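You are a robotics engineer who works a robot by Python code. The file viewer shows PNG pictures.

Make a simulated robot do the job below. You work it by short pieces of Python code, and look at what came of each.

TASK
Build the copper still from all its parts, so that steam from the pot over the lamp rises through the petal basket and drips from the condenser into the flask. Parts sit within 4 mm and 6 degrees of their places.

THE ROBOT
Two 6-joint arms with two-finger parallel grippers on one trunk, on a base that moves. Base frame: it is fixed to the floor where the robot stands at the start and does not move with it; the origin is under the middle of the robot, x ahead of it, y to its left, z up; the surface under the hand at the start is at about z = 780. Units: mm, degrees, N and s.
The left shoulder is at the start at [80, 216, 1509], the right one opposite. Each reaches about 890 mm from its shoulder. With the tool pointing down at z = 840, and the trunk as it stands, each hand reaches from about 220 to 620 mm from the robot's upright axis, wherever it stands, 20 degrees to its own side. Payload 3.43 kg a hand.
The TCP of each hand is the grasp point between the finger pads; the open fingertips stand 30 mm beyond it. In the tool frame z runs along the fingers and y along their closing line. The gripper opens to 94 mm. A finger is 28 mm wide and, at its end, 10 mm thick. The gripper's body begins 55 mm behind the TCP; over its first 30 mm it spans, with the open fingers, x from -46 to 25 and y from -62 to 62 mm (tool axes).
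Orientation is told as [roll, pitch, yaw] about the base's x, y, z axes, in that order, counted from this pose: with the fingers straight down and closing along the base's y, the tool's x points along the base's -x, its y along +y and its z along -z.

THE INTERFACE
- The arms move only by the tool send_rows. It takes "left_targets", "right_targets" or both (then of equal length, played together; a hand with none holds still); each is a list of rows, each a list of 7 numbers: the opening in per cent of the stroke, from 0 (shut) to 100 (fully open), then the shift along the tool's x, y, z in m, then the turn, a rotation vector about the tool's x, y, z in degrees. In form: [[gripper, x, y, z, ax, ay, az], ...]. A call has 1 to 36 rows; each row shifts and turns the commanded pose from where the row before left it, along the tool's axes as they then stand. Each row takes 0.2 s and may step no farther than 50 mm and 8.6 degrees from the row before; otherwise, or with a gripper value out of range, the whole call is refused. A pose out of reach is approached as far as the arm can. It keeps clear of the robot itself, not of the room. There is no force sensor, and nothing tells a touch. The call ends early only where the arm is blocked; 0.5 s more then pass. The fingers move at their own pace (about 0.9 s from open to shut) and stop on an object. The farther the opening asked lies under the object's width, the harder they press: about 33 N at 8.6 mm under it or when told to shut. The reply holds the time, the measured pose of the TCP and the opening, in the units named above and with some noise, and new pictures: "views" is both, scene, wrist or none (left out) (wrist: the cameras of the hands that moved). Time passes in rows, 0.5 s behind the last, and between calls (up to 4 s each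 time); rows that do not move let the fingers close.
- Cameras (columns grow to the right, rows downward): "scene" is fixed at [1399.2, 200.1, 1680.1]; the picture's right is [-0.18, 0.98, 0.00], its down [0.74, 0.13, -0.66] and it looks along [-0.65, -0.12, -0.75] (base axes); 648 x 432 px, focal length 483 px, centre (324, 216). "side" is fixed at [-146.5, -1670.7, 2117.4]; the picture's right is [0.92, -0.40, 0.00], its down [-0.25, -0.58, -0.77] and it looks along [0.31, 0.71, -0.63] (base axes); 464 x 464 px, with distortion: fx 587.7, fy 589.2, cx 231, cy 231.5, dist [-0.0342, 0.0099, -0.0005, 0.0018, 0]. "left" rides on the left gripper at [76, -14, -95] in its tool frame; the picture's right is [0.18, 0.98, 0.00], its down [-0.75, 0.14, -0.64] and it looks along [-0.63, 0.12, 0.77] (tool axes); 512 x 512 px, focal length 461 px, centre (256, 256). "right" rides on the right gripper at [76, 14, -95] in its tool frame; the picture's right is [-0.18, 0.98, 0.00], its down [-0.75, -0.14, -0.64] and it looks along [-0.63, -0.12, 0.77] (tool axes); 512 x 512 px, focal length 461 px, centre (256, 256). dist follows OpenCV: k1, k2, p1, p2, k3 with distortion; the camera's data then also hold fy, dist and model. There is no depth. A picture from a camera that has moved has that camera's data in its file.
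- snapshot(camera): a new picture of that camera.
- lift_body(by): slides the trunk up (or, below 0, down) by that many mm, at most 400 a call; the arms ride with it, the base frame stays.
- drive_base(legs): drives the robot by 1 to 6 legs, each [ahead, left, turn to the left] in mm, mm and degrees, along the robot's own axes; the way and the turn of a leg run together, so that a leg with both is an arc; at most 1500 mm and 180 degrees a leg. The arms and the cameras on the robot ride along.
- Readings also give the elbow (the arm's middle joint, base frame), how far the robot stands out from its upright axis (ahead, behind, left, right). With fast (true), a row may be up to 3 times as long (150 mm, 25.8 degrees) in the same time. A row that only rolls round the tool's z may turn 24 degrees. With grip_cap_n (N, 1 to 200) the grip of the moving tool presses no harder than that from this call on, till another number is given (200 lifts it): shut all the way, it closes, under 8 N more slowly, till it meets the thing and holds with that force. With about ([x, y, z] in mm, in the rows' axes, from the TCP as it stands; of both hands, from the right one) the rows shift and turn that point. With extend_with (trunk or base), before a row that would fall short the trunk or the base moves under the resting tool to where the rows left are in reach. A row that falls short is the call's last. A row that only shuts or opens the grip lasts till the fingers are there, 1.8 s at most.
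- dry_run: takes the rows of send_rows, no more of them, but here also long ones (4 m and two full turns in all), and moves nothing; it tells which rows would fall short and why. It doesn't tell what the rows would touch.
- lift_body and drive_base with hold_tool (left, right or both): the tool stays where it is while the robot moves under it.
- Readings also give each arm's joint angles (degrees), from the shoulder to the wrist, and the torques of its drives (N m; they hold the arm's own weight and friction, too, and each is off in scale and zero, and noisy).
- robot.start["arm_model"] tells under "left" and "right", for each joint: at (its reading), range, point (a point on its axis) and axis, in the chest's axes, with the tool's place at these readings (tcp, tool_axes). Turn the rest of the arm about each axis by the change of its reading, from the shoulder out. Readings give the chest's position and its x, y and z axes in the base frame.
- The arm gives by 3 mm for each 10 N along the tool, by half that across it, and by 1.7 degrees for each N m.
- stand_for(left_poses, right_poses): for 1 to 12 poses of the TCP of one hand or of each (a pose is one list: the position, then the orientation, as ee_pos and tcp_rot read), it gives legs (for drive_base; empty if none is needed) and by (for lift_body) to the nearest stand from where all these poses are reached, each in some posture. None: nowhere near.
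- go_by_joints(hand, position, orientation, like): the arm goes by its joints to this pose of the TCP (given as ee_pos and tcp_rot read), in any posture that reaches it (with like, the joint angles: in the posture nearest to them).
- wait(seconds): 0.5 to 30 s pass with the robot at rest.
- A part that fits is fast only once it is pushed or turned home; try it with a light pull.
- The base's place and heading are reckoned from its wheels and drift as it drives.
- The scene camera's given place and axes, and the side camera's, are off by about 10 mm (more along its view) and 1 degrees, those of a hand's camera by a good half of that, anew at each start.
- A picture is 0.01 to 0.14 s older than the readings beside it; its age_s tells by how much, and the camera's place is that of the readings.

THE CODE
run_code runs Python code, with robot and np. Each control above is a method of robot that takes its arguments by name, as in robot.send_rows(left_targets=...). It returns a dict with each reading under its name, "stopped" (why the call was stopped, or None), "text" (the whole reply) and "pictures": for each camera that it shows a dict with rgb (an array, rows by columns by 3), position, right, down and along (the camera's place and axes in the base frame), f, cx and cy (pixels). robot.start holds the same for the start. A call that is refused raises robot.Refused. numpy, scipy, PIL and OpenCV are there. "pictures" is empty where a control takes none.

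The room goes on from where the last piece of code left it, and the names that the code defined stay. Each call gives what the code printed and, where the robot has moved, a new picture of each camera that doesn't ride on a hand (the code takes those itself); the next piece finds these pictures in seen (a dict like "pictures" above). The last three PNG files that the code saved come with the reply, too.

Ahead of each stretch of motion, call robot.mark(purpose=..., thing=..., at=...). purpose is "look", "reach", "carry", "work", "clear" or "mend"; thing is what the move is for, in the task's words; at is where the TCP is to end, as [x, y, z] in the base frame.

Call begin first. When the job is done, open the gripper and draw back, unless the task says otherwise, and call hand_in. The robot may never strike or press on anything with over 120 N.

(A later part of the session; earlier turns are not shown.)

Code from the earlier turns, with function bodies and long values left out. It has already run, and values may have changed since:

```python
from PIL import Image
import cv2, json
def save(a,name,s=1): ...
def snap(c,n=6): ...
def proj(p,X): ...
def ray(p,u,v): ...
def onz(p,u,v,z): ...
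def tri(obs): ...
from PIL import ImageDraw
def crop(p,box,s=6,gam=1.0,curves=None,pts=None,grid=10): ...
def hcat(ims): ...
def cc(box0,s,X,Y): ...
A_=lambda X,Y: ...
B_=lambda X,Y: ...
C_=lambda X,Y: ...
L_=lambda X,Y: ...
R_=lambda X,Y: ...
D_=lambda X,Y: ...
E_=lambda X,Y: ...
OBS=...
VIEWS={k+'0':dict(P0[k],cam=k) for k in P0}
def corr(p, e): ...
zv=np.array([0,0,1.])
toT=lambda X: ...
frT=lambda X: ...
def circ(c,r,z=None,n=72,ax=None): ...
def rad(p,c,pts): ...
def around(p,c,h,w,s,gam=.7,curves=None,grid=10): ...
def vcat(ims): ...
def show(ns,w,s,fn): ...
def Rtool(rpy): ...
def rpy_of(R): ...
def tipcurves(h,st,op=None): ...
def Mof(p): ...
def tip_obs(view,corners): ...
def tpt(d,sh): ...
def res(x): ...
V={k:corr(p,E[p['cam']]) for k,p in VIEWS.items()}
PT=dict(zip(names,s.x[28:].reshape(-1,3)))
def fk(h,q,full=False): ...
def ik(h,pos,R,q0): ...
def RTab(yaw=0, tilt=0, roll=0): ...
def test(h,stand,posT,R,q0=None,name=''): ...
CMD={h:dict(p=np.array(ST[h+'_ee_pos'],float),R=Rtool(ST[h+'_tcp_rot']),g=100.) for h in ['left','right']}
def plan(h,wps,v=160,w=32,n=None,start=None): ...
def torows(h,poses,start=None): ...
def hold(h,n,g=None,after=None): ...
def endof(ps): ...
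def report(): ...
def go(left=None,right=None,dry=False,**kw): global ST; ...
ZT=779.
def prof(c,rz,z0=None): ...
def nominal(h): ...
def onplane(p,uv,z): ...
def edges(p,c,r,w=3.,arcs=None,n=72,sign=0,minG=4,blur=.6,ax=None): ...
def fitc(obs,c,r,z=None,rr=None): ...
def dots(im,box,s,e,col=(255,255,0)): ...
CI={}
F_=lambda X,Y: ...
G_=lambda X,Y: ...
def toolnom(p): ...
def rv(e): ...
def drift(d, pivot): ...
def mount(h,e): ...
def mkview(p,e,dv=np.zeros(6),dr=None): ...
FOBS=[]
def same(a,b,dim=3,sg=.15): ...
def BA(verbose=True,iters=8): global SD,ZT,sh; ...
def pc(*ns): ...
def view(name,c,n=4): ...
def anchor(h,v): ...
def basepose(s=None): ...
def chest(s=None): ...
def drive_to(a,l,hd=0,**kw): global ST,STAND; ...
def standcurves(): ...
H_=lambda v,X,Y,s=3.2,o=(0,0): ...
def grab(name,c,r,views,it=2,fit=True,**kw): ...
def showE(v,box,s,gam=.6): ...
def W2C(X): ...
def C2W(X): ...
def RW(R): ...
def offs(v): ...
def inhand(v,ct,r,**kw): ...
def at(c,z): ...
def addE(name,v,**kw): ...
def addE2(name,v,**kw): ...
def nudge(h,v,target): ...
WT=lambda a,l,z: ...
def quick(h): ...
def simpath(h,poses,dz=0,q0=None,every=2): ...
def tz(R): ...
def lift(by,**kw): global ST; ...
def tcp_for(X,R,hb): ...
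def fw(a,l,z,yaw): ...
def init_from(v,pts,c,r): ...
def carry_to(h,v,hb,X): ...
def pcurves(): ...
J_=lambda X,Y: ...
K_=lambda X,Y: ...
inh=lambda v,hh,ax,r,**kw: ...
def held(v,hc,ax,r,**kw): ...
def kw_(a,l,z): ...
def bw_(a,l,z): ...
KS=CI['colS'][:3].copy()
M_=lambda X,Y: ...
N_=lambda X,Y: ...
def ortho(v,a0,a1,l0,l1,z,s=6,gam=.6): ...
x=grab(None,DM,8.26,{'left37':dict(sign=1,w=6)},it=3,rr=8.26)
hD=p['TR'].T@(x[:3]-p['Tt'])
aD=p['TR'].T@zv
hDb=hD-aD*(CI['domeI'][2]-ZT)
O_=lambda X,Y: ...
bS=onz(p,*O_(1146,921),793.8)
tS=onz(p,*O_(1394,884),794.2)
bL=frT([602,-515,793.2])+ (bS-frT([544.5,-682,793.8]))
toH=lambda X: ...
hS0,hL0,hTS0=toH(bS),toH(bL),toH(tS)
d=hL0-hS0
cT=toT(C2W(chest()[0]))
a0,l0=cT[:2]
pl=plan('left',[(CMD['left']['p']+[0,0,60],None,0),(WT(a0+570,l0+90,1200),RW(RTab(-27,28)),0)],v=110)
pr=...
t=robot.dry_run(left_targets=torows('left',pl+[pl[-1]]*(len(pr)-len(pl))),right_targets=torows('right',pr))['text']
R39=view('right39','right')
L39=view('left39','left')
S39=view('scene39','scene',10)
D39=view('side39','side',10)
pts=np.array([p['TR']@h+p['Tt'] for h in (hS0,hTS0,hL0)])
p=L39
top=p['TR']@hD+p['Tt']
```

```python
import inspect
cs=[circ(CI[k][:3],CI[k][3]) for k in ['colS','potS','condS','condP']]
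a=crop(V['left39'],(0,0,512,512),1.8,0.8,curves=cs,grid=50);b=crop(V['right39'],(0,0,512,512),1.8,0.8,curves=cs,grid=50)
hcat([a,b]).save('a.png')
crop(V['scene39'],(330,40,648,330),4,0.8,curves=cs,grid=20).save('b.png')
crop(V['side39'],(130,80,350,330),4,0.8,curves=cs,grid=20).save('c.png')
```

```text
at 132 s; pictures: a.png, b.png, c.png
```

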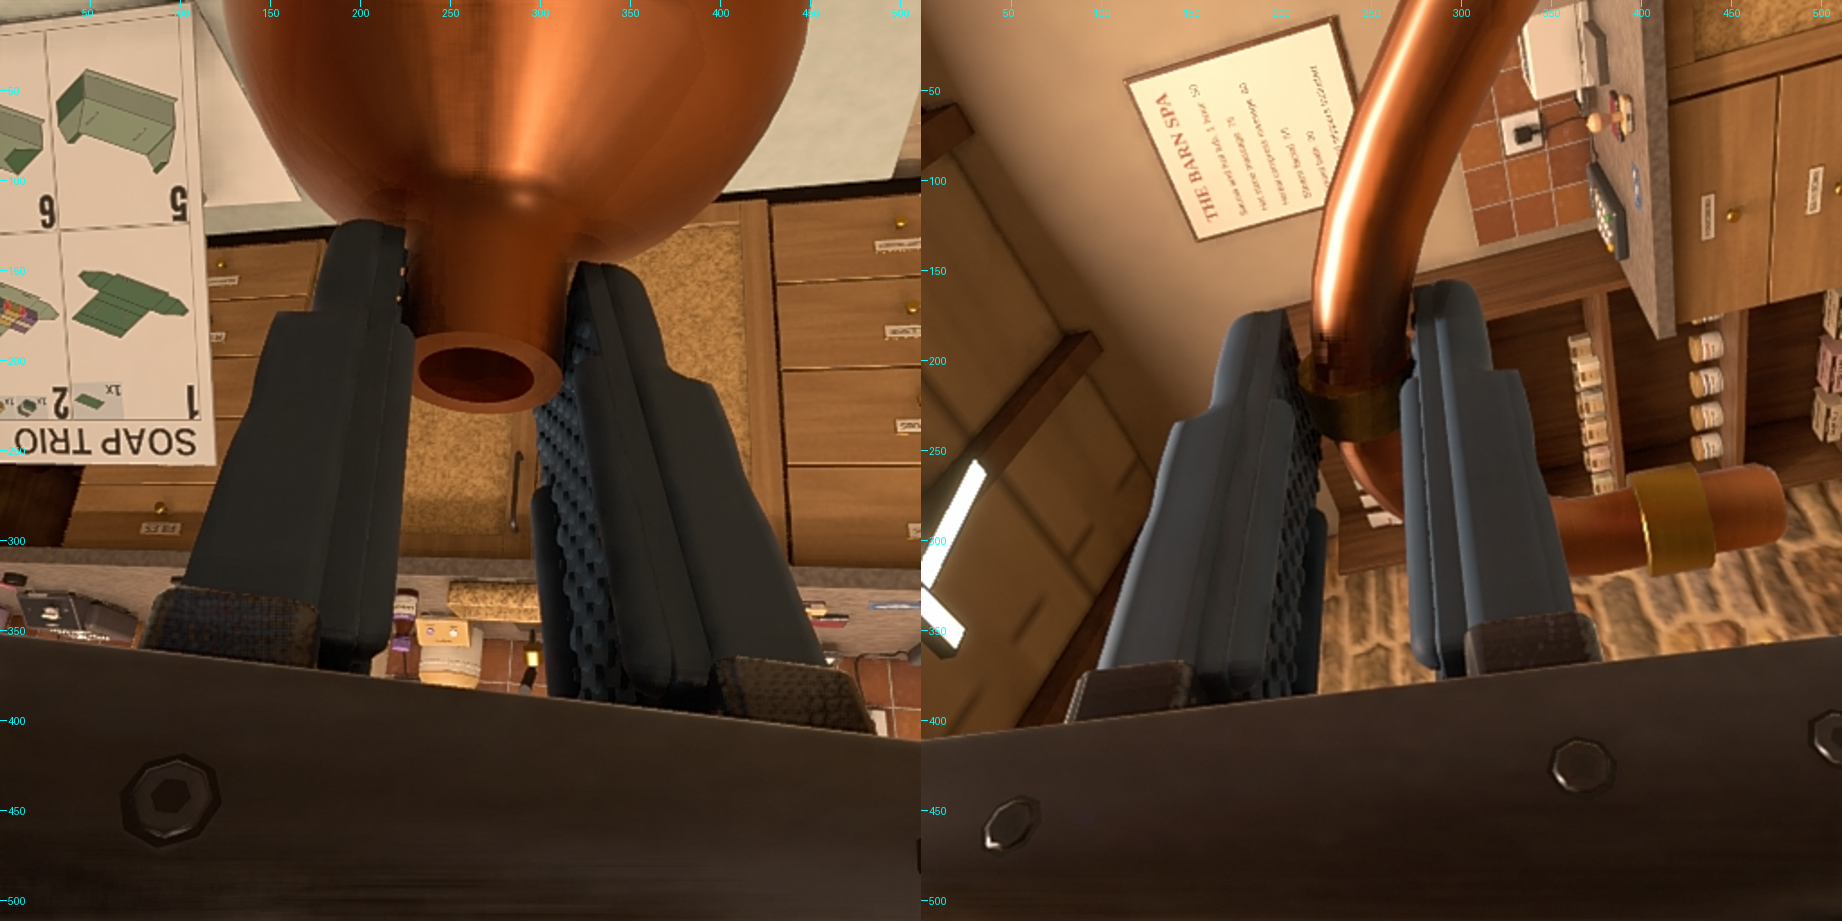

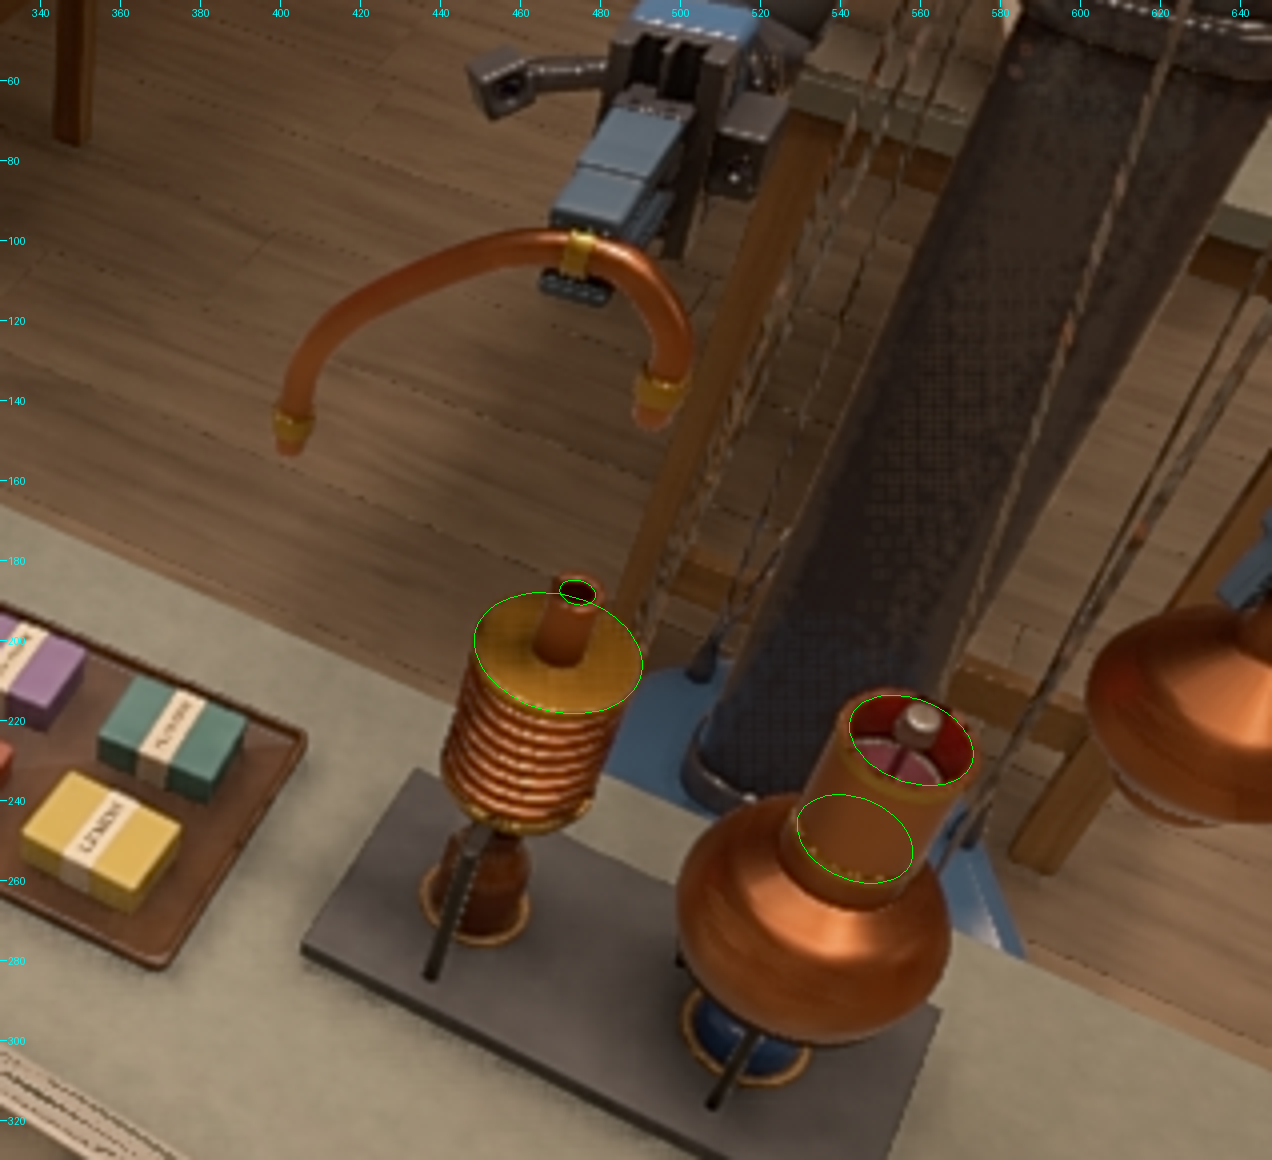

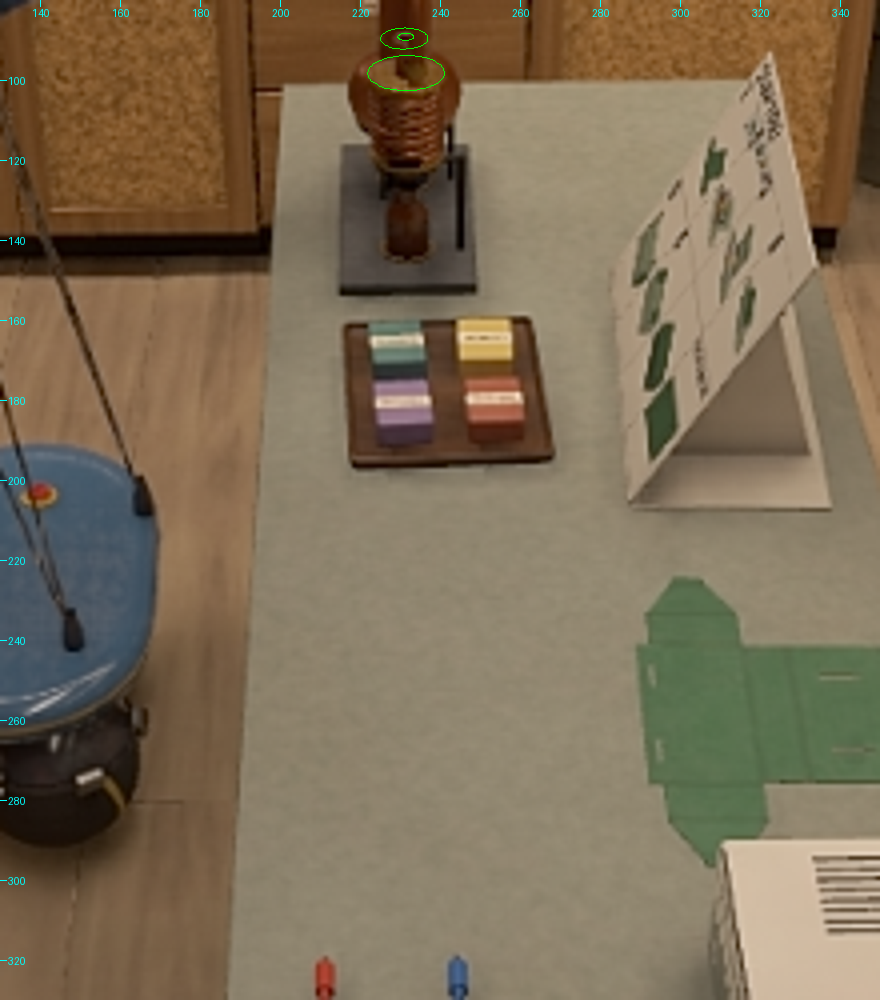

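```python
OBS['cardT'].append(('left39',119.4,258.8));OBS['cardB'].append(('left39',167.0,111.2))
BA();print(np.round(SD[('D',5)],2))
print([ (k,toT(PT[k])) for k in ['cardT','cardB','cardF']])
print({k:(toT(CI[k][:3]),round(CI[k][3],2)) for k in ['colS','potS','condS','condP']})
pl=V['left39'];pr=V['right39']
print('L',toT(pl['Tt']),'R',toT(pr['Tt']))
print('hD',hD,'aD',aD,'hDb',hDb)
W=lambda p,h:p['TR']@np.asarray(h,float)+p['Tt']
print('dome top',toT(W(pl,hD)),'bottom',toT(W(pl,hDb)),'axis',toT(pl['TR']@aD*100))
pp=np.array([W(pr,x) for x in [hS0,hTS0,hL0,(0,0,20)]]);print([toT(x) for x in pp])
print(proj(V['scene39'],pp),proj(V['side39'],pp),proj(pr,pp))
A=pl['TR']@aD
dc=[circ(W(pl,hDb),24.3,ax=A),circ(W(pl,hD),12.2,ax=A)]
a=crop(V['scene39'],(560,150,648,280),7,0.8,curves=dc,pts=pp,grid=10)
b=crop(V['side39'],(180,0,290,130),7,0.8,curves=dc,pts=pp,grid=10)
hcat([a,b]).save('a.png')
crop(V['scene39'],(385,80,520,170),10,0.8,pts=pp,grid=10).save('b.png')
```

```text
scene [1.87, 0.94, -12.15, -0.25, 0.1, -0.05] [2.28, 2.21, 1.27, 0.11, 0.1, 0.07]
side [4.46, -0.7, 3.86, 0.07, -0.07, 0.36] [5.46, 5.14, 5.89, 0.14, 0.15, 0.16]
left [-2.81, 1.37, 14.35, 0.27, 0.17, -0.36] [0.2, 0.3, 0.57, 0.05, 0.07, 0.06]
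right [2.63, -3.3, -2.62, 0.05, 0.22, 0.15] [0.22, 0.3, 0.61, 0.05, 0.06, 0.06]
zt 781.4 tip [13.5  0.7 29.7] drift {1: [2.22, 1.61, 0.07, 0.02, -0.0, 0.62], 2: [7.11, -2.97, 0.14, -0.02, -0.01, 0.4], 3: [2.25, -0.94, -0.08, 0.01, 0.01, 0.53], 4: [12.64, -13.25, -0.11, 0.01, 0.02, 0.56], 5: [6.09, 1.09, -0.14, 0.01, 0.02, 0.0]} it 3
large [('tip:right1', 1.7)]
[ 8.1 12.8  0.5  0.1  0.1  0.9]
[('cardT', array([ 909.2,  593.7, 1044.2])), ('cardB', array([948.8, 591.8, 783.5])), ('cardF', array([759.3, 599.8, 783.7]))]
{'colS': (array([ 539.4,  778.6, 1043.7]), np.float64(25.74)), 'potS': (array([539.4, 778.5, 972.5]), np.float64(25.78)), 'condS': (array([ 539.5,  624. , 1048.9]), np.float64(8.09)), 'condP': (array([ 539.8,  624.1, 1008.8]), np.float64(39.4))}
L [ 538.9  877.6 1199. ] R [ 521.8  588.  1226.4]
hD [ 0.9 -0.3 13.2] aD [-0.5 -0.  -0.9] hDb [ 52.3  -0.2 107.9]
dome top [ 543.8  875.1 1186.9] bottom [ 543.2  875.2 1079.3] axis [  0.5  -0.1 100. ]
[array([ 540.1,  632.4, 1177.2]), array([ 539.4,  633. , 1156.8]), array([ 543.3,  478.5, 1090.7]), array([ 541.8,  588.5, 1226.2])]
[[497.5 135.6]
 [494.7 145. ]
 [405.9 143.6]
 [479.  102.5]] [[231.5  58.2]
 [231.3  63. ]
 [232.9  96. ]
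 [232.   50.6]] [[ 416.6  290.3]
 [ 478.7  281. ]
 [1165.2 -839.9]
 [ 246.1  220.5]]
at 132 s; pictures: a.png, b.png
```

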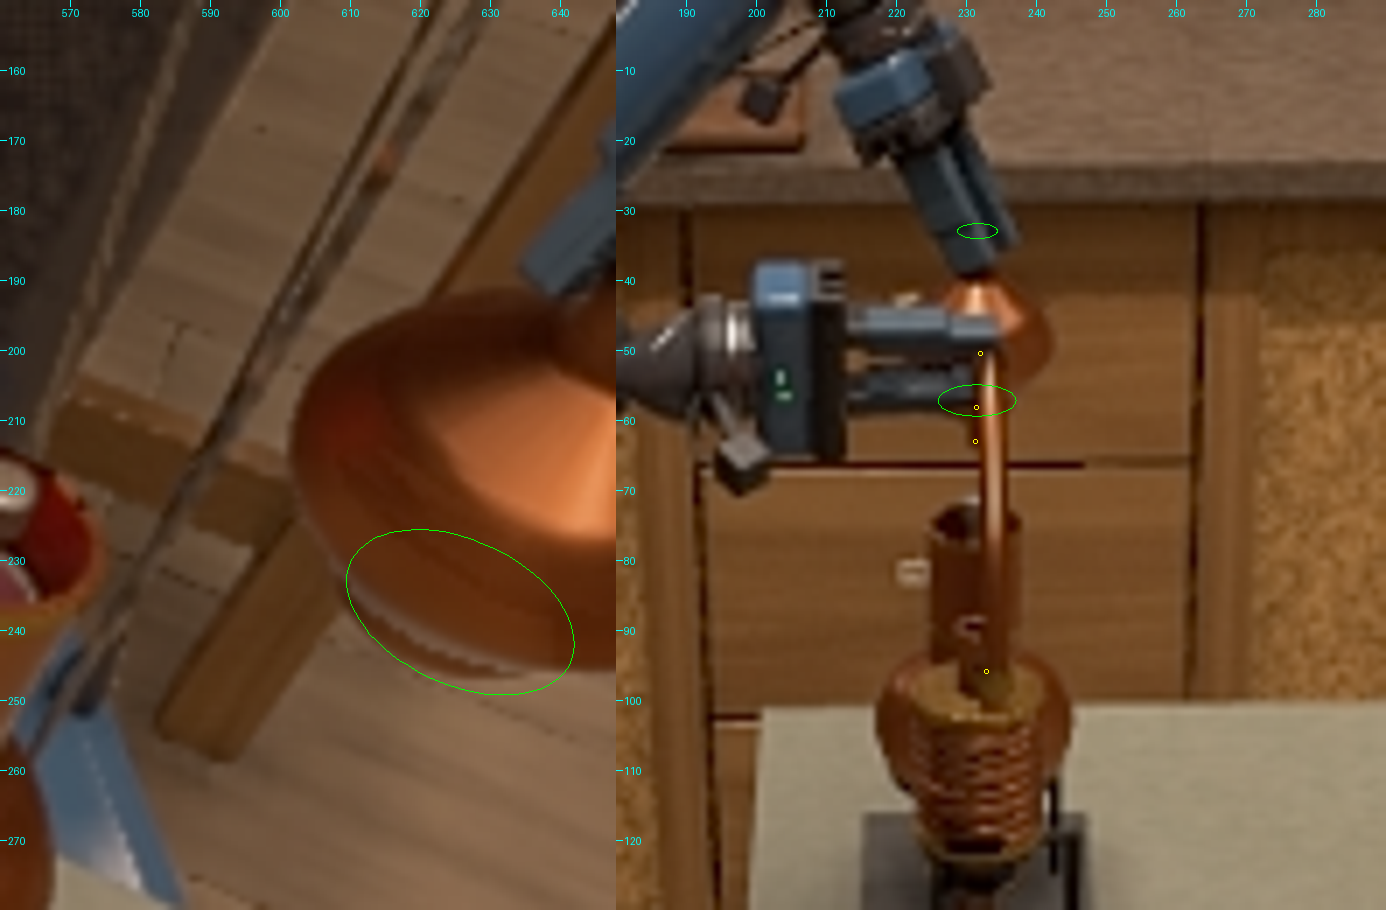

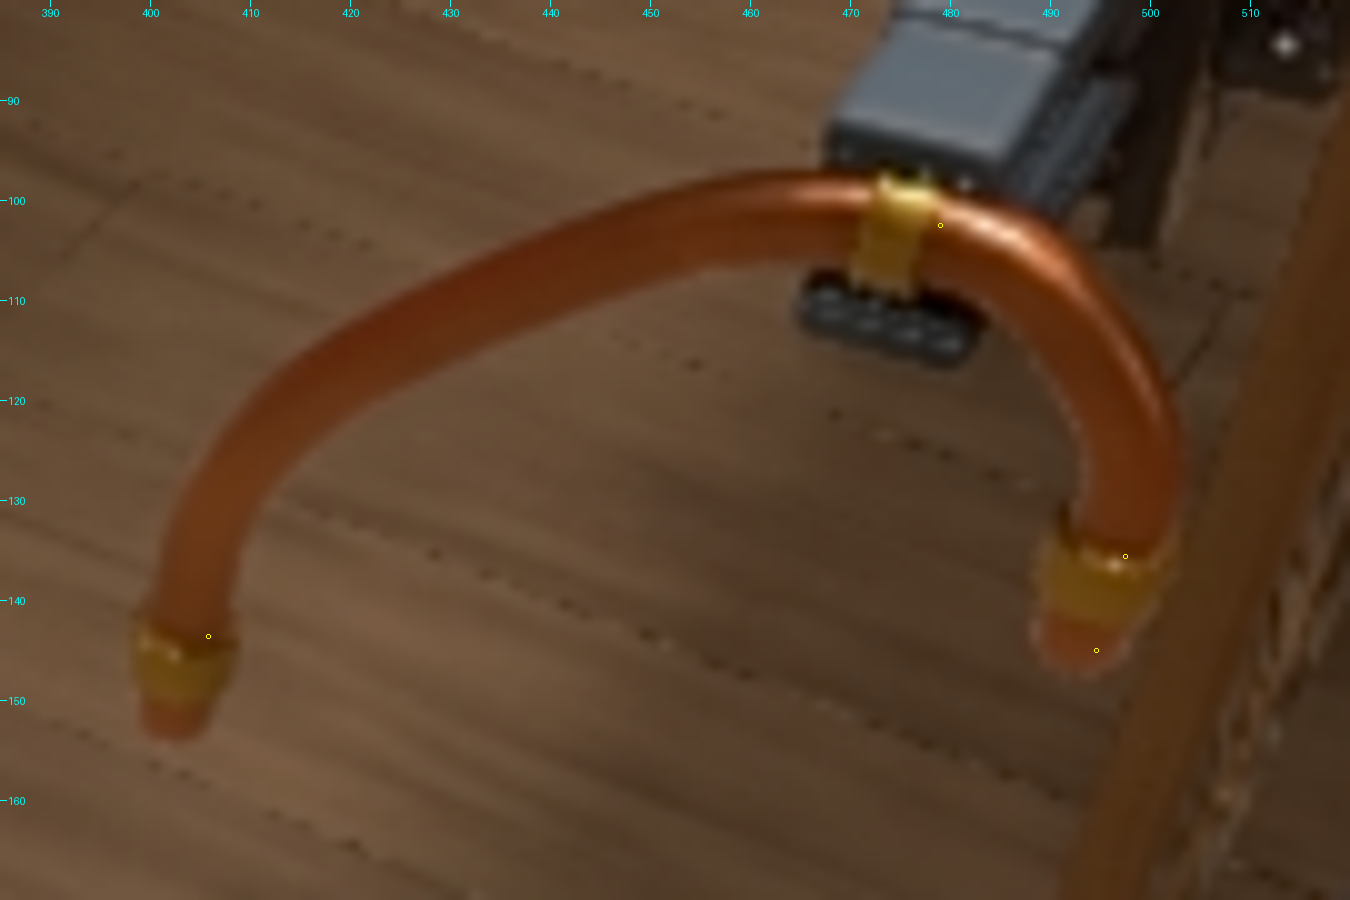

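```python
print(FOBS)
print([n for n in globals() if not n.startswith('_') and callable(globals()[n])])
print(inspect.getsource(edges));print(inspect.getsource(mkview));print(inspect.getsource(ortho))
def boxpts(p,sy):
    o=p['op']/2+0.7
    return np.array([W(p,(x,sy*y,30)) for x,y in [(-14,o),(14,o),(14,o+10),(-14,o+10),(-14,o)]])
a=crop(V['scene39'],(455,75,505,125),16,0.7,curves=[boxpts(pr,1),boxpts(pr,-1)],grid=5)
b=crop(V['side39'],(200,25,250,75),16,0.7,curves=[boxpts(pr,1),boxpts(pr,-1),boxpts(pl,1),boxpts(pl,-1)],grid=5)
hcat([a,b]).save('a.png')
```

```text
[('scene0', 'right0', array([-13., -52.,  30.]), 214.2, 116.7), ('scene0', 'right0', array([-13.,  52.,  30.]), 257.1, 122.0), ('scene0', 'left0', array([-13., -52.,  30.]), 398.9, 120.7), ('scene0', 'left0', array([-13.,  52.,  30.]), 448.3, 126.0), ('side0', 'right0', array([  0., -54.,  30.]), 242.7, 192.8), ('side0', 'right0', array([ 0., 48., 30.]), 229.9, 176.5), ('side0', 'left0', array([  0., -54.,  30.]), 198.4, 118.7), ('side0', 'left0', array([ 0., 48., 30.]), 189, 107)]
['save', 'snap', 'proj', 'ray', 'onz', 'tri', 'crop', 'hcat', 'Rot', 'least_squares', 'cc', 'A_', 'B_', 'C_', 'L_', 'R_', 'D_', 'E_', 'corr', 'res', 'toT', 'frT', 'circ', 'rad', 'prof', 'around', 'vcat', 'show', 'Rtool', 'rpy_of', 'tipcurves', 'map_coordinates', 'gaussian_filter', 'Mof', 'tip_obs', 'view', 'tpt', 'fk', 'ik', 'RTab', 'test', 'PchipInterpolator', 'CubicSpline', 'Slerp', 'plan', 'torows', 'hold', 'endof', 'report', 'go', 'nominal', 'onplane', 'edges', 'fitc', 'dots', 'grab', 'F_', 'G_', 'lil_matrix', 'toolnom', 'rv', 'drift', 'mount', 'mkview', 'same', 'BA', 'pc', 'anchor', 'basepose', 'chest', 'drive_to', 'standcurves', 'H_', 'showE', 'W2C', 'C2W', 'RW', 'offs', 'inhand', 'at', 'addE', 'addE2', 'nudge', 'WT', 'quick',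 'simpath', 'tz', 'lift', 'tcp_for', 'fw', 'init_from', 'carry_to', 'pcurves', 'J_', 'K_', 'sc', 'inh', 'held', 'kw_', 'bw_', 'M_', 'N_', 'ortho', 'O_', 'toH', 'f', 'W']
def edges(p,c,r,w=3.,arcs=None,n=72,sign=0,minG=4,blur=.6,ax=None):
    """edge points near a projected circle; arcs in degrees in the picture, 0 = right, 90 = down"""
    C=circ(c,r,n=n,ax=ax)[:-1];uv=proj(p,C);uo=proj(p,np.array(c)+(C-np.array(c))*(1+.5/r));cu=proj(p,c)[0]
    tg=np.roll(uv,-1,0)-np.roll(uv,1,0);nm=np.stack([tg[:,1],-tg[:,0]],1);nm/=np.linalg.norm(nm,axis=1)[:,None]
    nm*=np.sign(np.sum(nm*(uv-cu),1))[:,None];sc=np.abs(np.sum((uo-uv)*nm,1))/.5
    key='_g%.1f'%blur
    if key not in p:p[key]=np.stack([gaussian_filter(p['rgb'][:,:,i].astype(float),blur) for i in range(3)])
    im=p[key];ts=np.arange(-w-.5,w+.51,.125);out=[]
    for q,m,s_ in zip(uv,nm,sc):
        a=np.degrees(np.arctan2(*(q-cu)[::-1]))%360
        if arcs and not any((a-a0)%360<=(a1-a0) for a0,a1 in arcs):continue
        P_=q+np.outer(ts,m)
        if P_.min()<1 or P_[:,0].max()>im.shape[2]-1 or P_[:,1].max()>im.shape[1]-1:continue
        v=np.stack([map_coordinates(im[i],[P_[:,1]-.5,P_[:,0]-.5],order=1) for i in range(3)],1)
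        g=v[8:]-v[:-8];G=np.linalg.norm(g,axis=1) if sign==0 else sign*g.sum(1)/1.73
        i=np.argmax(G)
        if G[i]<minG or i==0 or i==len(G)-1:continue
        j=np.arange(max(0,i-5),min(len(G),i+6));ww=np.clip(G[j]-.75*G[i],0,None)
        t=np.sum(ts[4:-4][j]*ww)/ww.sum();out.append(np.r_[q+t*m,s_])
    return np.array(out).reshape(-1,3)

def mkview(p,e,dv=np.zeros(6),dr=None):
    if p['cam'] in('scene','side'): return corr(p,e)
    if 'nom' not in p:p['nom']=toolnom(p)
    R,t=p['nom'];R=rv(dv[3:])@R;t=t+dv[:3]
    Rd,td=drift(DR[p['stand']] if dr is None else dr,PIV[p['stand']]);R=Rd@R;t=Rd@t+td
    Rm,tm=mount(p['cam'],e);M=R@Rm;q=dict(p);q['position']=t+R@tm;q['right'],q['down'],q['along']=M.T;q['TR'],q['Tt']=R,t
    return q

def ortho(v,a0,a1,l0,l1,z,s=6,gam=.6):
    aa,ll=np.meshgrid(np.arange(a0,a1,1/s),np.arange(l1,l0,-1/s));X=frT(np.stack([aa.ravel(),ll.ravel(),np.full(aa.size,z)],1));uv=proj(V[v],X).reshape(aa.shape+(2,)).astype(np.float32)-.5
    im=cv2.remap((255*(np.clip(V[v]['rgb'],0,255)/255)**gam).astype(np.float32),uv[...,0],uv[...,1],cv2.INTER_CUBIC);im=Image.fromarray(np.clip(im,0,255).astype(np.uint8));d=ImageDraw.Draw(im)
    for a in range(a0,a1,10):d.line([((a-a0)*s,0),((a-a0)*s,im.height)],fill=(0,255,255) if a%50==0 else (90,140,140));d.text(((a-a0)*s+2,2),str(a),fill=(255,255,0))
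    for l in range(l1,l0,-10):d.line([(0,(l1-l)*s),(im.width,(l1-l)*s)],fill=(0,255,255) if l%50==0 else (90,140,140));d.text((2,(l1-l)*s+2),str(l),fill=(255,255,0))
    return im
at 132 s; pictures: a.png
```

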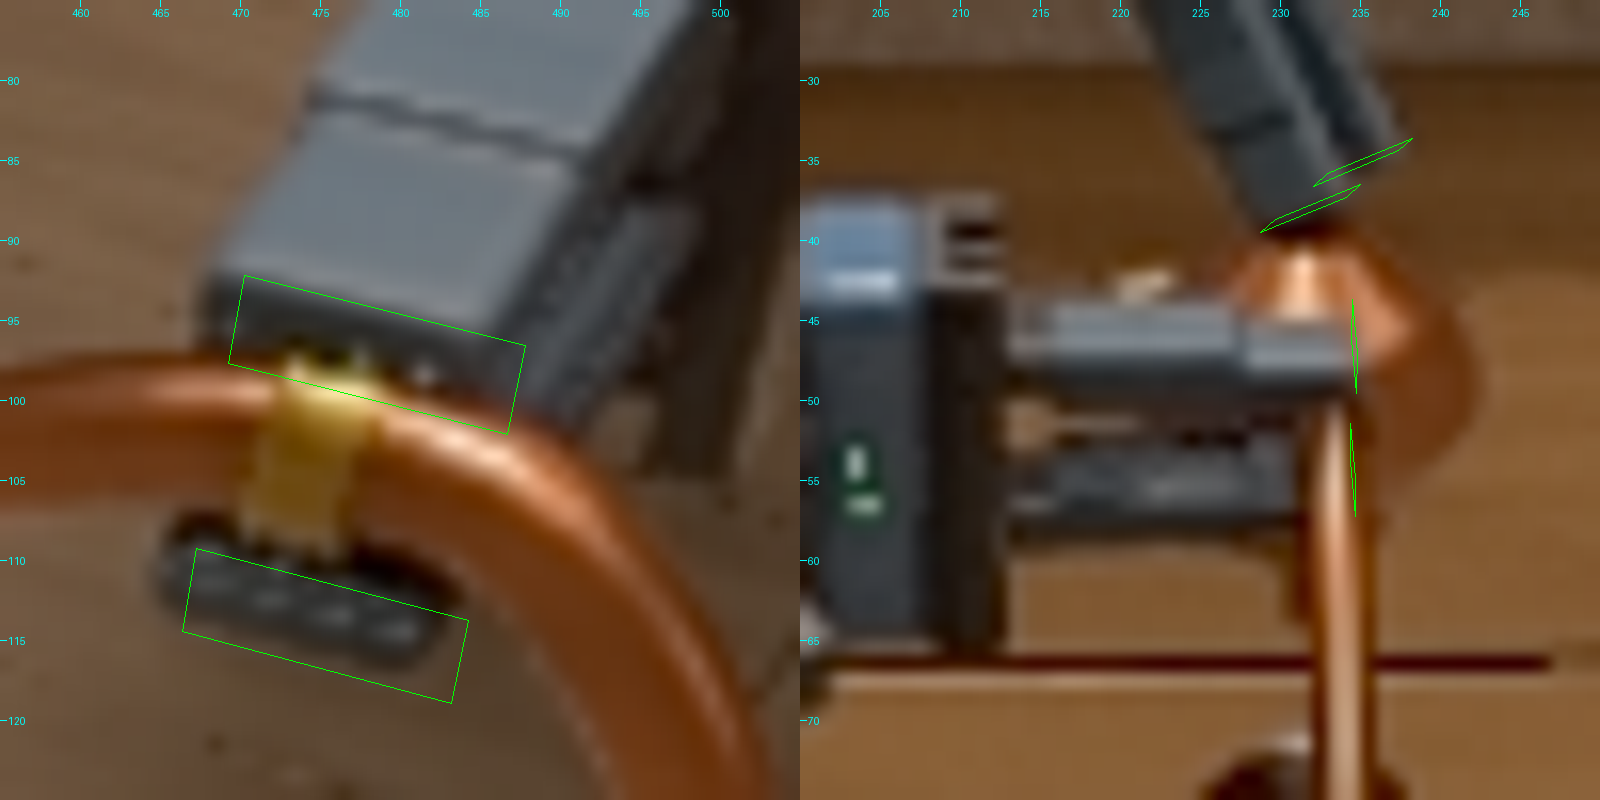

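```python
h30=np.array([0,0,29.7])
for fv,hv,d in [('scene39','right39',(-2,-1)),('side39','right39',(-.1,.5)),('side39','left39',(0,.2))]:
    u=proj(V[fv],W(V[hv],h30))[0]+d;FOBS.append((fv,hv,h30.copy(),u[0],u[1]))
BA();print(np.round(SD[('D',5)],2))
pl=V['left39'];pr=V['right39']
print('L',toT(pl['Tt']),'R',toT(pr['Tt']),offs('left39'),offs('right39'))
print('dome top',toT(W(pl,hD)),'bottom',toT(W(pl,hDb)),'axis',toT(pl['TR']@aD*100))
hD2=held('left39',hD,aD,8.26,w=4,sign=1);hD3=held('left39',hD,aD,12.2,w=4,arcs=[(20,160)])
def rect(v,c,z0,z1,half=60,s=4,gam=.7):
    """picture resampled on the vertical plane through c that faces the camera"""
    p=V[v];d=np.array(c[:2])-p['position'][:2];d/=np.linalg.norm(d);e=np.array([d[1],-d[0],0])
    xs=np.arange(-half,half,1/s)+.5/s;zs=np.arange(z1,z0,-1/s)-.5/s
    xx,zz=np.meshgrid(xs,zs);X=np.array([c[0],c[1],0])+xx[...,None]*e+zz[...,None]*np.array([0,0,1.])
    uv=proj(p,X.reshape(-1,3)).reshape(xx.shape+(2,)).astype(np.float32)-.5
    im=cv2.remap((255*(np.clip(p['rgb'],0,255)/255)**gam).astype(np.float32),uv[...,0],uv[...,1],cv2.INTER_CUBIC)
    return im,xs,zs,e
def rectim(v,c,z0,z1,half=60,s=4,gam=.7,lines=(0,)):
    im,xs,zs,e=rect(v,c,z0,z1,half,s,gam);I=Image.fromarray(np.clip(im,0,255).astype(np.uint8));d=ImageDraw.Draw(I)
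    for x in lines:
        for y in range(0,I.height,12):d.line([((x+half)*s,y),((x+half)*s,y+4)],fill=(0,255,0))
    for z in range(int(z0)//10*10+10,int(z1),10):d.line([(0,(z1-z)*s),(8,(z1-z)*s)],fill=(0,255,255));d.text((10,(z1-z)*s-5),str(z),fill=(0,255,255))
    d.text((60,2),v+' e='+str(np.round(toT(e*100)/100,2)),fill=(255,255,0))
    return I
cD=W(pl,hDb)
hcat([rectim('scene39',CI['colS'],900,1200,70,3.2,lines=(0,-29,29)),rectim('side39',CI['colS'],900,1200,70,3.2,lines=(0,-29,29)),rectim('scene39',cD,1000,1300,70,3.2,lines=(0,-47,47)),rectim('side39',cD,1000,1300,70,3.2,lines=(0,-47,47))]).save('a.png')
```

```text
scene [1.97, 1.16, -12.06, -0.24, 0.09, -0.06] [2.27, 2.14, 1.26, 0.11, 0.1, 0.07]
side [4.45, -0.85, 3.64, 0.07, -0.07, 0.35] [5.3, 5.08, 5.63, 0.14, 0.15, 0.15]
left [-2.81, 1.36, 14.39, 0.27, 0.17, -0.36] [0.2, 0.3, 0.55, 0.05, 0.06, 0.06]
right [2.63, -3.31, -2.59, 0.05, 0.22, 0.14] [0.22, 0.3, 0.59, 0.05, 0.06, 0.06]
zt 781.4 tip [13.5  0.7 29.7] drift {1: [2.23, 1.62, 0.06, 0.02, -0.0, 0.61], 2: [7.07, -3.04, 0.15, -0.02, -0.01, 0.41], 3: [2.26, -0.97, -0.08, 0.01, 0.01, 0.53], 4: [12.61, -13.36, -0.11, 0.01, 0.02, 0.57], 5: [2.34, -5.17, -0.13, 0.01, 0.02, 0.41]} it 2
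large [('tip:right1', 1.7)]
[2.8 3.1 0.5 0.1 0.  0.3]
L [ 537.1  874.5 1199. ] R [ 521.8  584.5 1226.5] (array([ 1.7,  0.3, -1.7]), array([-0.2, -0.1,  0.1])) (array([ 3. ,  2. , -1.9]), array([-0.4,  0.6,  0.3]))
dome top [ 542.   872.1 1186.9] bottom [ 541.4  872.1 1079.2] axis [  0.6  -0.1 100. ]
left39 in hand [ 0.6 -0.2 13.7] was [ 0.9 -0.3 13.2] res 0.11 72
left39 in hand [ 4.5 -1.   8.5] was [ 0.9 -0.3 13.2] res 0.15 21
at 132 s; pictures: a.png
```

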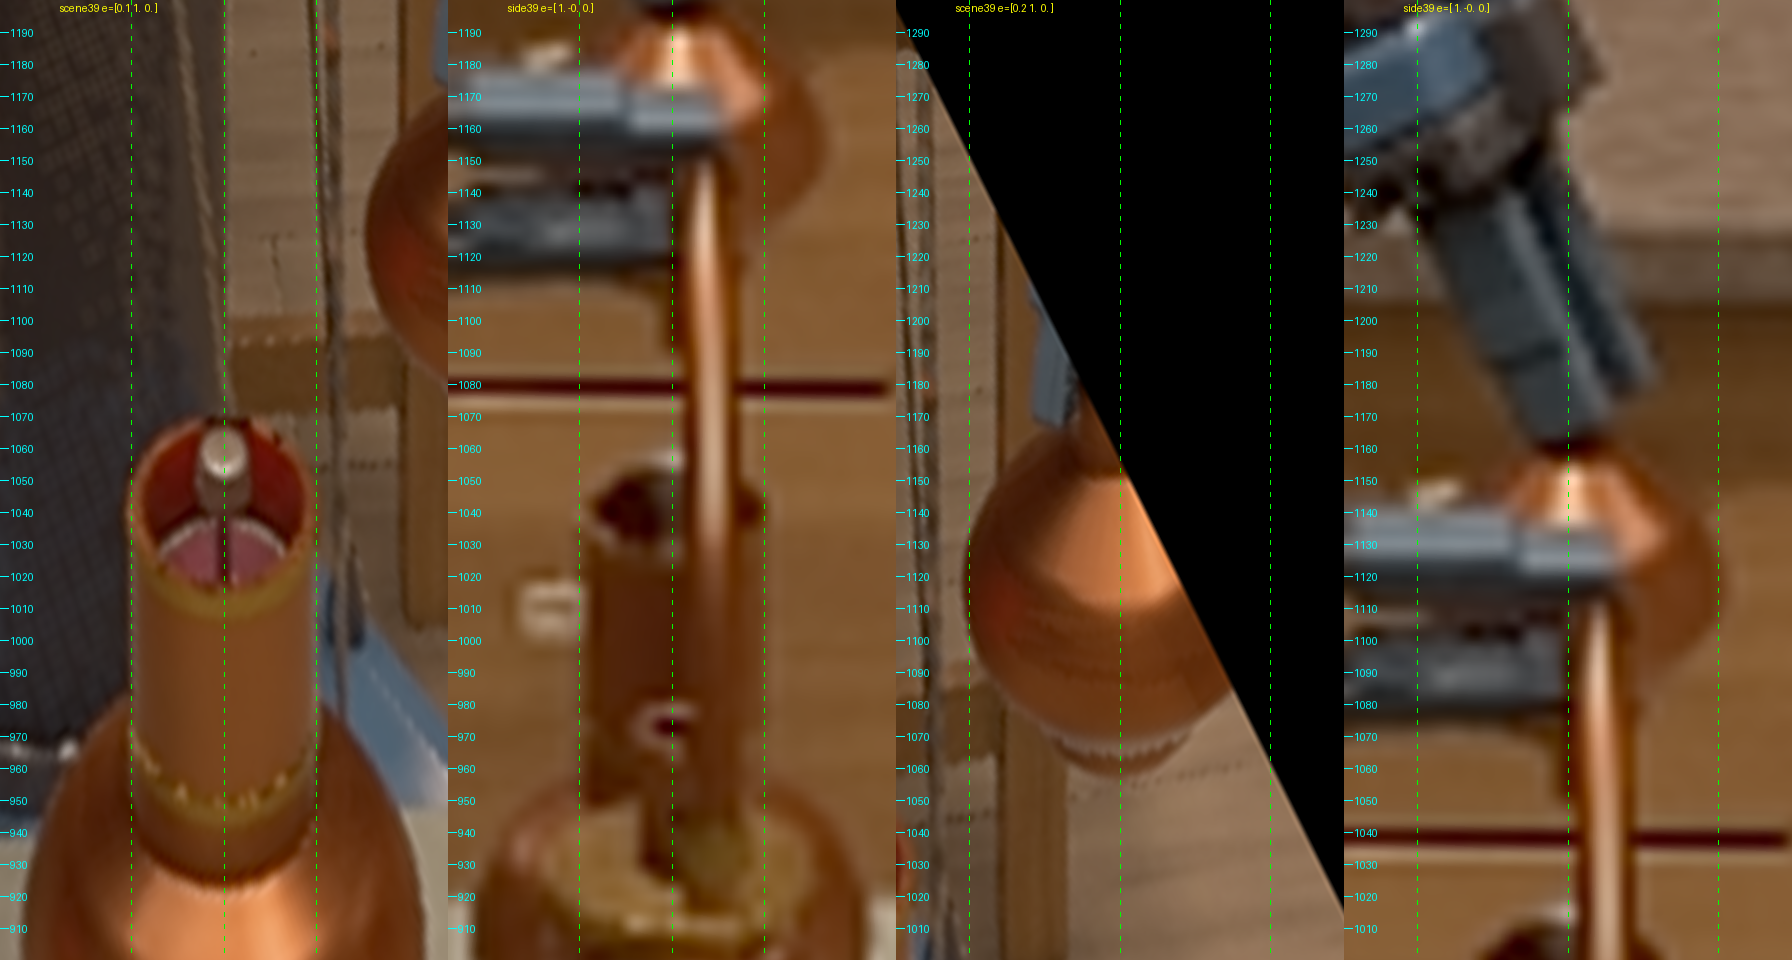

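```python
hD=hD2.copy();hDb=hD-aD/np.linalg.norm(aD)*107.7
print('bottom',toT(W(pl,hDb)))
KS=CI['colS'][:3].copy();k=toT(KS);print(k)
def dpos(a,l,z):return carry_to('left','left39',hDb,frT([a,l,z]))
pD=plan('left',[(dpos(k[0]+.4,k[1]+24,1076),None,None),(dpos(k[0],k[1]+2,1067),None,None),(dpos(k[0],k[1],1051),None,None)],v=90)
for x in pD:print(toT(C2W(x[0]-VIEWS['left39']['cmd']['p']+W2C(W(pl,hDb)))))
simpath('left',pD,every=3)
go(left=pD,dry=True)
```

```text
bottom [ 541.9  872.  1078.9]
[ 539.5  778.6 1043.6]
[ 541.7  868.5 1078.9]
[ 541.4  858.2 1078.8]
[ 540.9  841.4 1078.4]
[ 540.4  824.9 1077.7]
[ 540.   808.9 1076.5]
[ 539.7  791.5 1073.6]
[ 539.5  780.1 1065.1]
[ 539.5  778.7 1055. ]
[ 539.5  778.6 1051. ]
0 [ 531.9  870.5 1201. ] [  -9.7   19.9    0.   116.5    7.5 -109.   -11.1] err 0.0 dq 1 elb [ 200.7  945.9 1177.6] wr [ 443.8  909.2 1381.9]
3 [ 530.3  827.  1199.7] [ -15.8   20.6    0.   115.     4.5 -107.8   -6.7] err 0.0 dq 2 elb [ 201.6  928.4 1179.7] wr [ 442.2  865.6 1380.7]
6 [ 529.1  782.1 1187.1] [ -21.7   21.     0.   111.6    1.6 -104.6   -2.5] err 0.0 dq 2 elb [ 198.4  911.7 1180.7] wr [ 440.9  820.7 1368.1]
8 [ 529.1  780.7 1173.1] [ -21.9   19.8    0.   110.4    1.5 -102.2   -2.4] err 0.0 dq 1 elb [ 191.7  913.7 1177.3] wr [ 440.9  819.3 1354. ]
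9 rows: every row is in reach
at 132 s; pictures: scene, side
```

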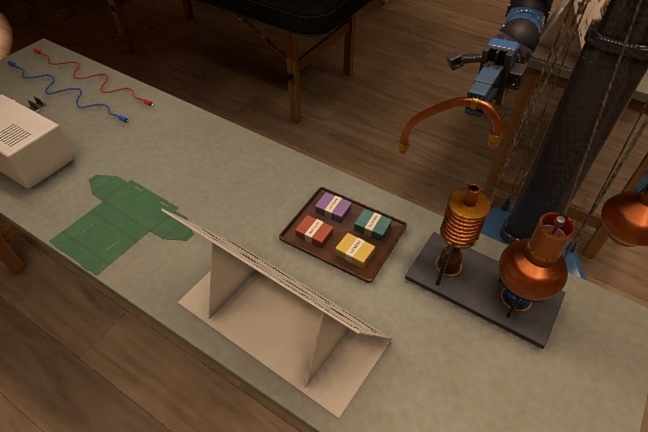

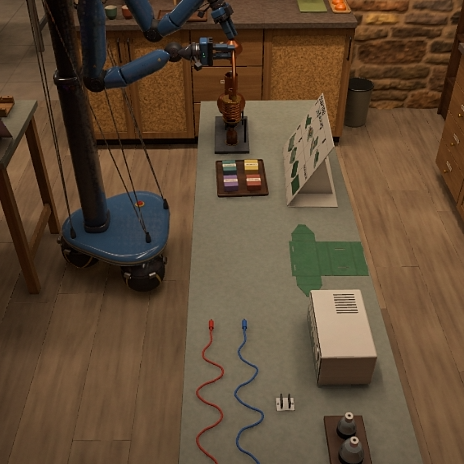

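```python
robot.mark(purpose='carry',thing='dome',at=[float(x) for x in dpos(k[0],k[1],1030)])
go(left=pD)
L40=view('left40','left');S40=view('scene40','scene',8);D40=view('side40','side',8)
quick('left')
pl=V['left40'];cD=W(pl,hDb);print('bottom',toT(cD),'axis',toT(pl['TR']@aD*100))
hcat([rectim('scene40',KS,950,1180,70,4,lines=(0,-29,29,-49,49)),rectim('side40',KS,950,1180,70,4,lines=(0,-29,29,-49,49)),crop(pl,(0,0,512,512),1.4,.8,grid=0)]).save('a.png')
```

```text
left T [ 529.8  783.5 1170.6] meas-cmd [ 0.7  2.9 -2.5] rot [-0.4 -0.   0. ] open 24.3 q [-21.8, 19.4, 0.0, 110.4, 1.6, -101.6, -2.2]
right T [ 515.1  584.8 1228.1] meas-cmd [ 1.7  2.3 -0.6] rot [-0.5  0.6  0.2] open 20.4 q [-7.7, -13.4, 0.0, 125.2, -19.0, -23.6, -68.0]
t 133.8 base [264.0, 707.8, -21.5] chest [263.9, 706.2, 1506.0] stopped None
left lag [ 0.4  1.3 -2.9] true [ 533.5  782.1 1169.8] tq [-0.44, 15.75, -0.43, 7.04, -0.18, 0.81, 0.33]
bottom [ 538.1  779.5 1049.7] axis [  0.6   0.1 100. ]
at 134 s; pictures: scene, side, a.png
```

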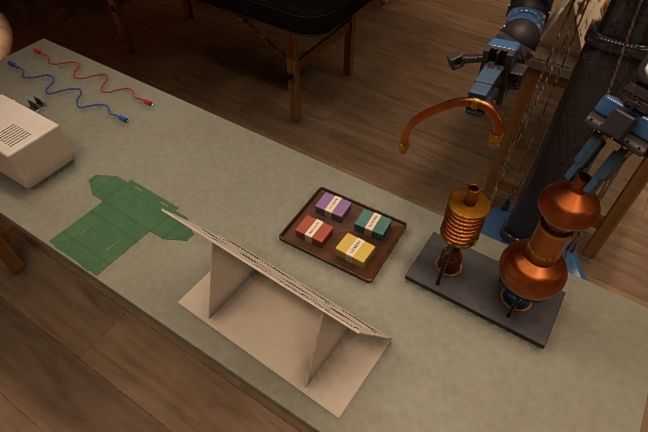

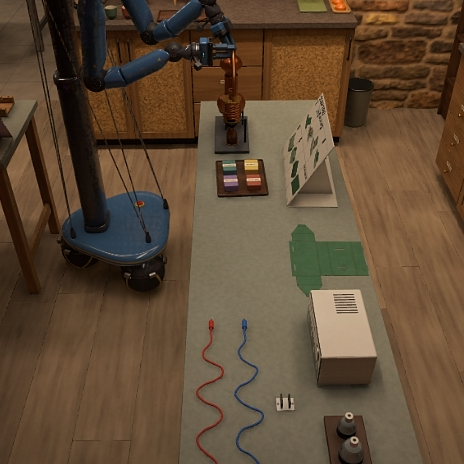

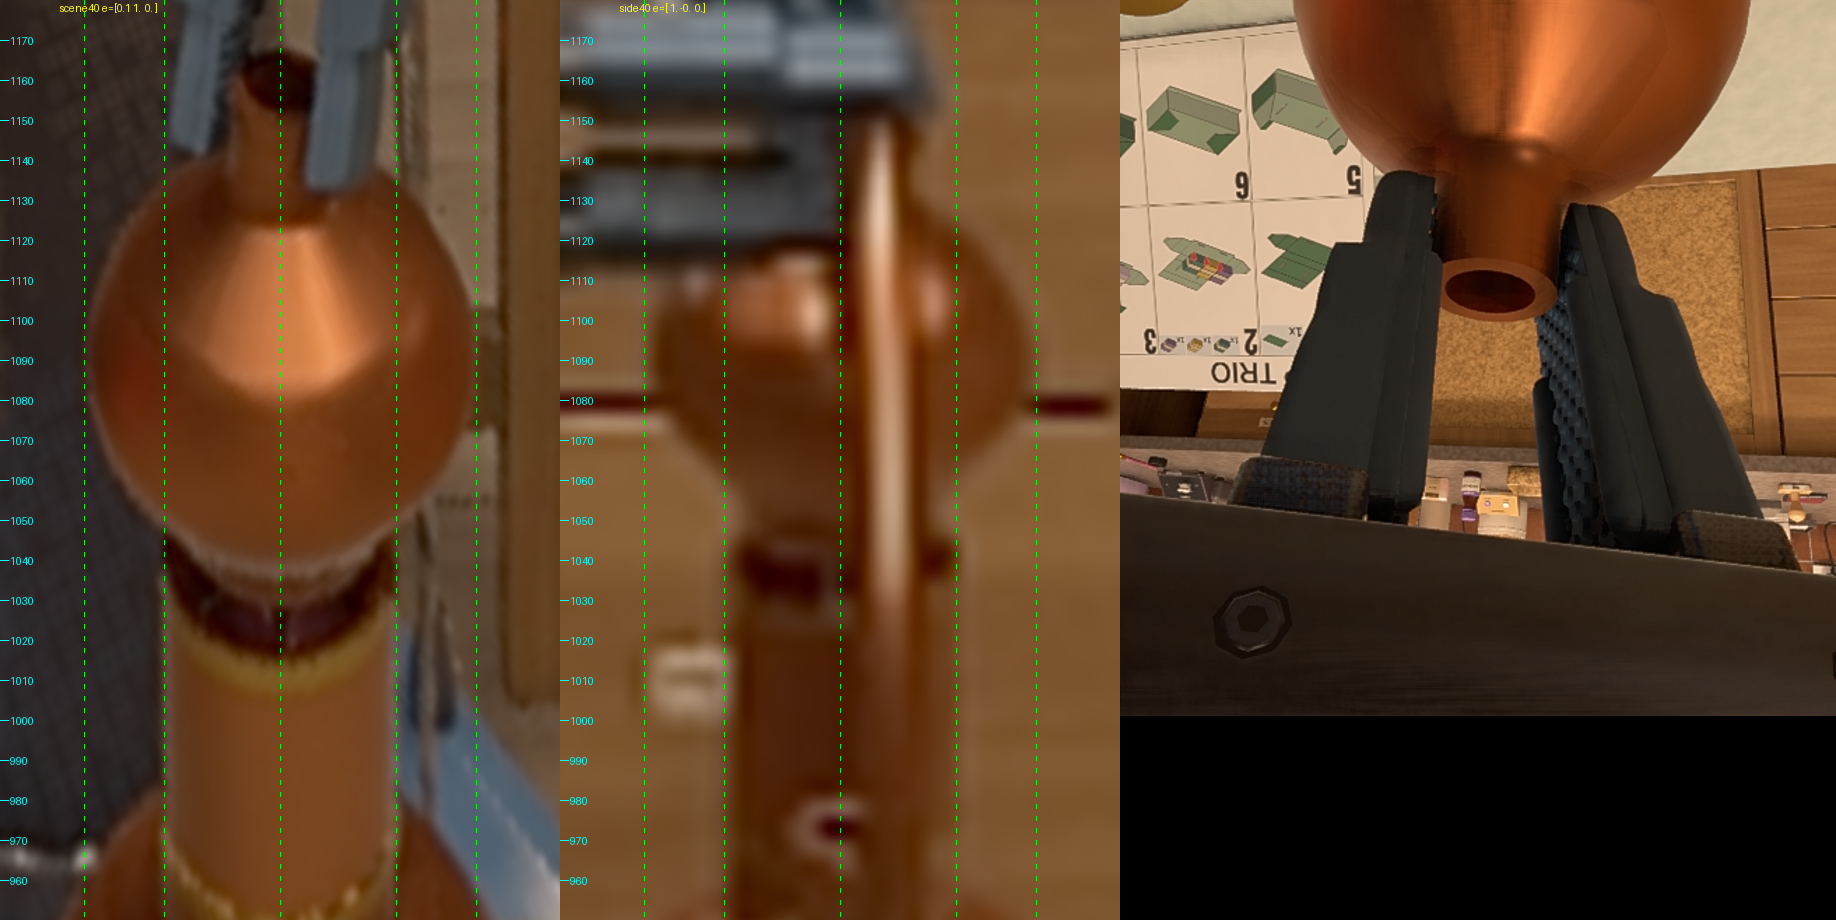

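```python
def sil(v,c,z0,z1,r,w=6,half=75,s=4,show=False):
    """left/right outline places (mm) averaged over a band of heights"""
    im,xs,zs,e=rect(v,c,z0,z1,half,s,1.0);pr_=im.mean(0);px=np.linalg.norm(np.array(c[:3])-V[v]['position'])/V[v]['f']
    n=max(2,int(round(px*s*.6)));g=np.zeros(len(xs));g[n:-n]=np.linalg.norm(pr_[2*n:]-pr_[:-2*n],axis=1);out=[]
    for sg in(-1,1):
        m=np.where(abs(xs-sg*r)<w)[0];i=m[np.argmax(g[m])];j=np.arange(i-2*n,i+2*n+1);ww=np.clip(g[j]-.6*g[i],0,None);out.append((xs[j]@ww/ww.sum(),g[i]))
    print(v,z0,z1,'edges %.1f %.1f'%(out[0][0],out[1][0]),'mid %.2f'%((out[0][0]+out[1][0])/2),'r %.1f'%((out[1][0]-out[0][0])/2),'g %.0f %.0f'%(out[0][1],out[1][1]))
    return (out[0][0]+out[1][0])/2
for z in (1060,1070,1084,1092,1104):sil('scene40',KS,z,z+6,{1060:41,1070:45,1084:48,1092:47,1104:44}[z])
for z in (985,1000,1020,1032):sil('scene40',KS,z,z+10,28.5,4)
for z in (1064,1085,1092,1100):sil('side40',KS,z,z+7,{1064:36,1085:47,1092:46,1100:44}[z])
for z in (965,980,1020):sil('side40',KS,z,z+12,28.5,5)
sil('side39',KS,1020,1040,28.5,5)
sil('scene39',KS,1035,1048,28.5,4)
```

```text
scene40 1060 1066 edges -42.3 41.6 mid -0.34 r 42.0 g 31 26
scene40 1070 1076 edges -46.0 45.0 mid -0.53 r 45.5 g 31 24
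scene40 1084 1090 edges -48.3 49.5 mid 0.60 r 48.9 g 19 17
scene40 1092 1098 edges -48.6 48.4 mid -0.12 r 48.5 g 17 15
scene40 1104 1110 edges -46.4 46.5 mid 0.03 r 46.4 g 27 68
scene40 985 995 edges -29.3 28.8 mid -0.26 r 29.1 g 56 35
scene40 1000 1010 edges -29.5 30.3 mid 0.39 r 29.9 g 52 45
scene40 1020 1030 edges -29.7 24.1 mid -2.78 r 26.9 g 52 25
scene40 1032 1042 edges -27.7 29.0 mid 0.65 r 28.3 g 32 42
side40 1064 1071 edges -36.4 37.5 mid 0.53 r 37.0 g 41 32
side40 1085 1092 edges -47.1 48.4 mid 0.62 r 47.8 g 69 44
side40 1092 1099 edges -46.9 47.1 mid 0.08 r 47.0 g 62 44
side40 1100 1107 edges -45.8 44.5 mid -0.63 r 45.2 g 43 42
side40 965 977 edges -27.8 23.2 mid -2.31 r 25.5 g 41 24
side40 980 992 edges -27.6 28.8 mid 0.56 r 28.2 g 49 35
side40 1020 1032 edges -27.7 28.3 mid 0.28 r 28.0 g 42 27
side39 1020 1040 edges -27.6 28.9 mid 0.63 r 28.2 g 32 42
scene39 1035 1048 edges -30.2 24.8 mid -2.70 r 27.5 g 74 46
at 134 s; pictures: none, as the robot has not moved
```

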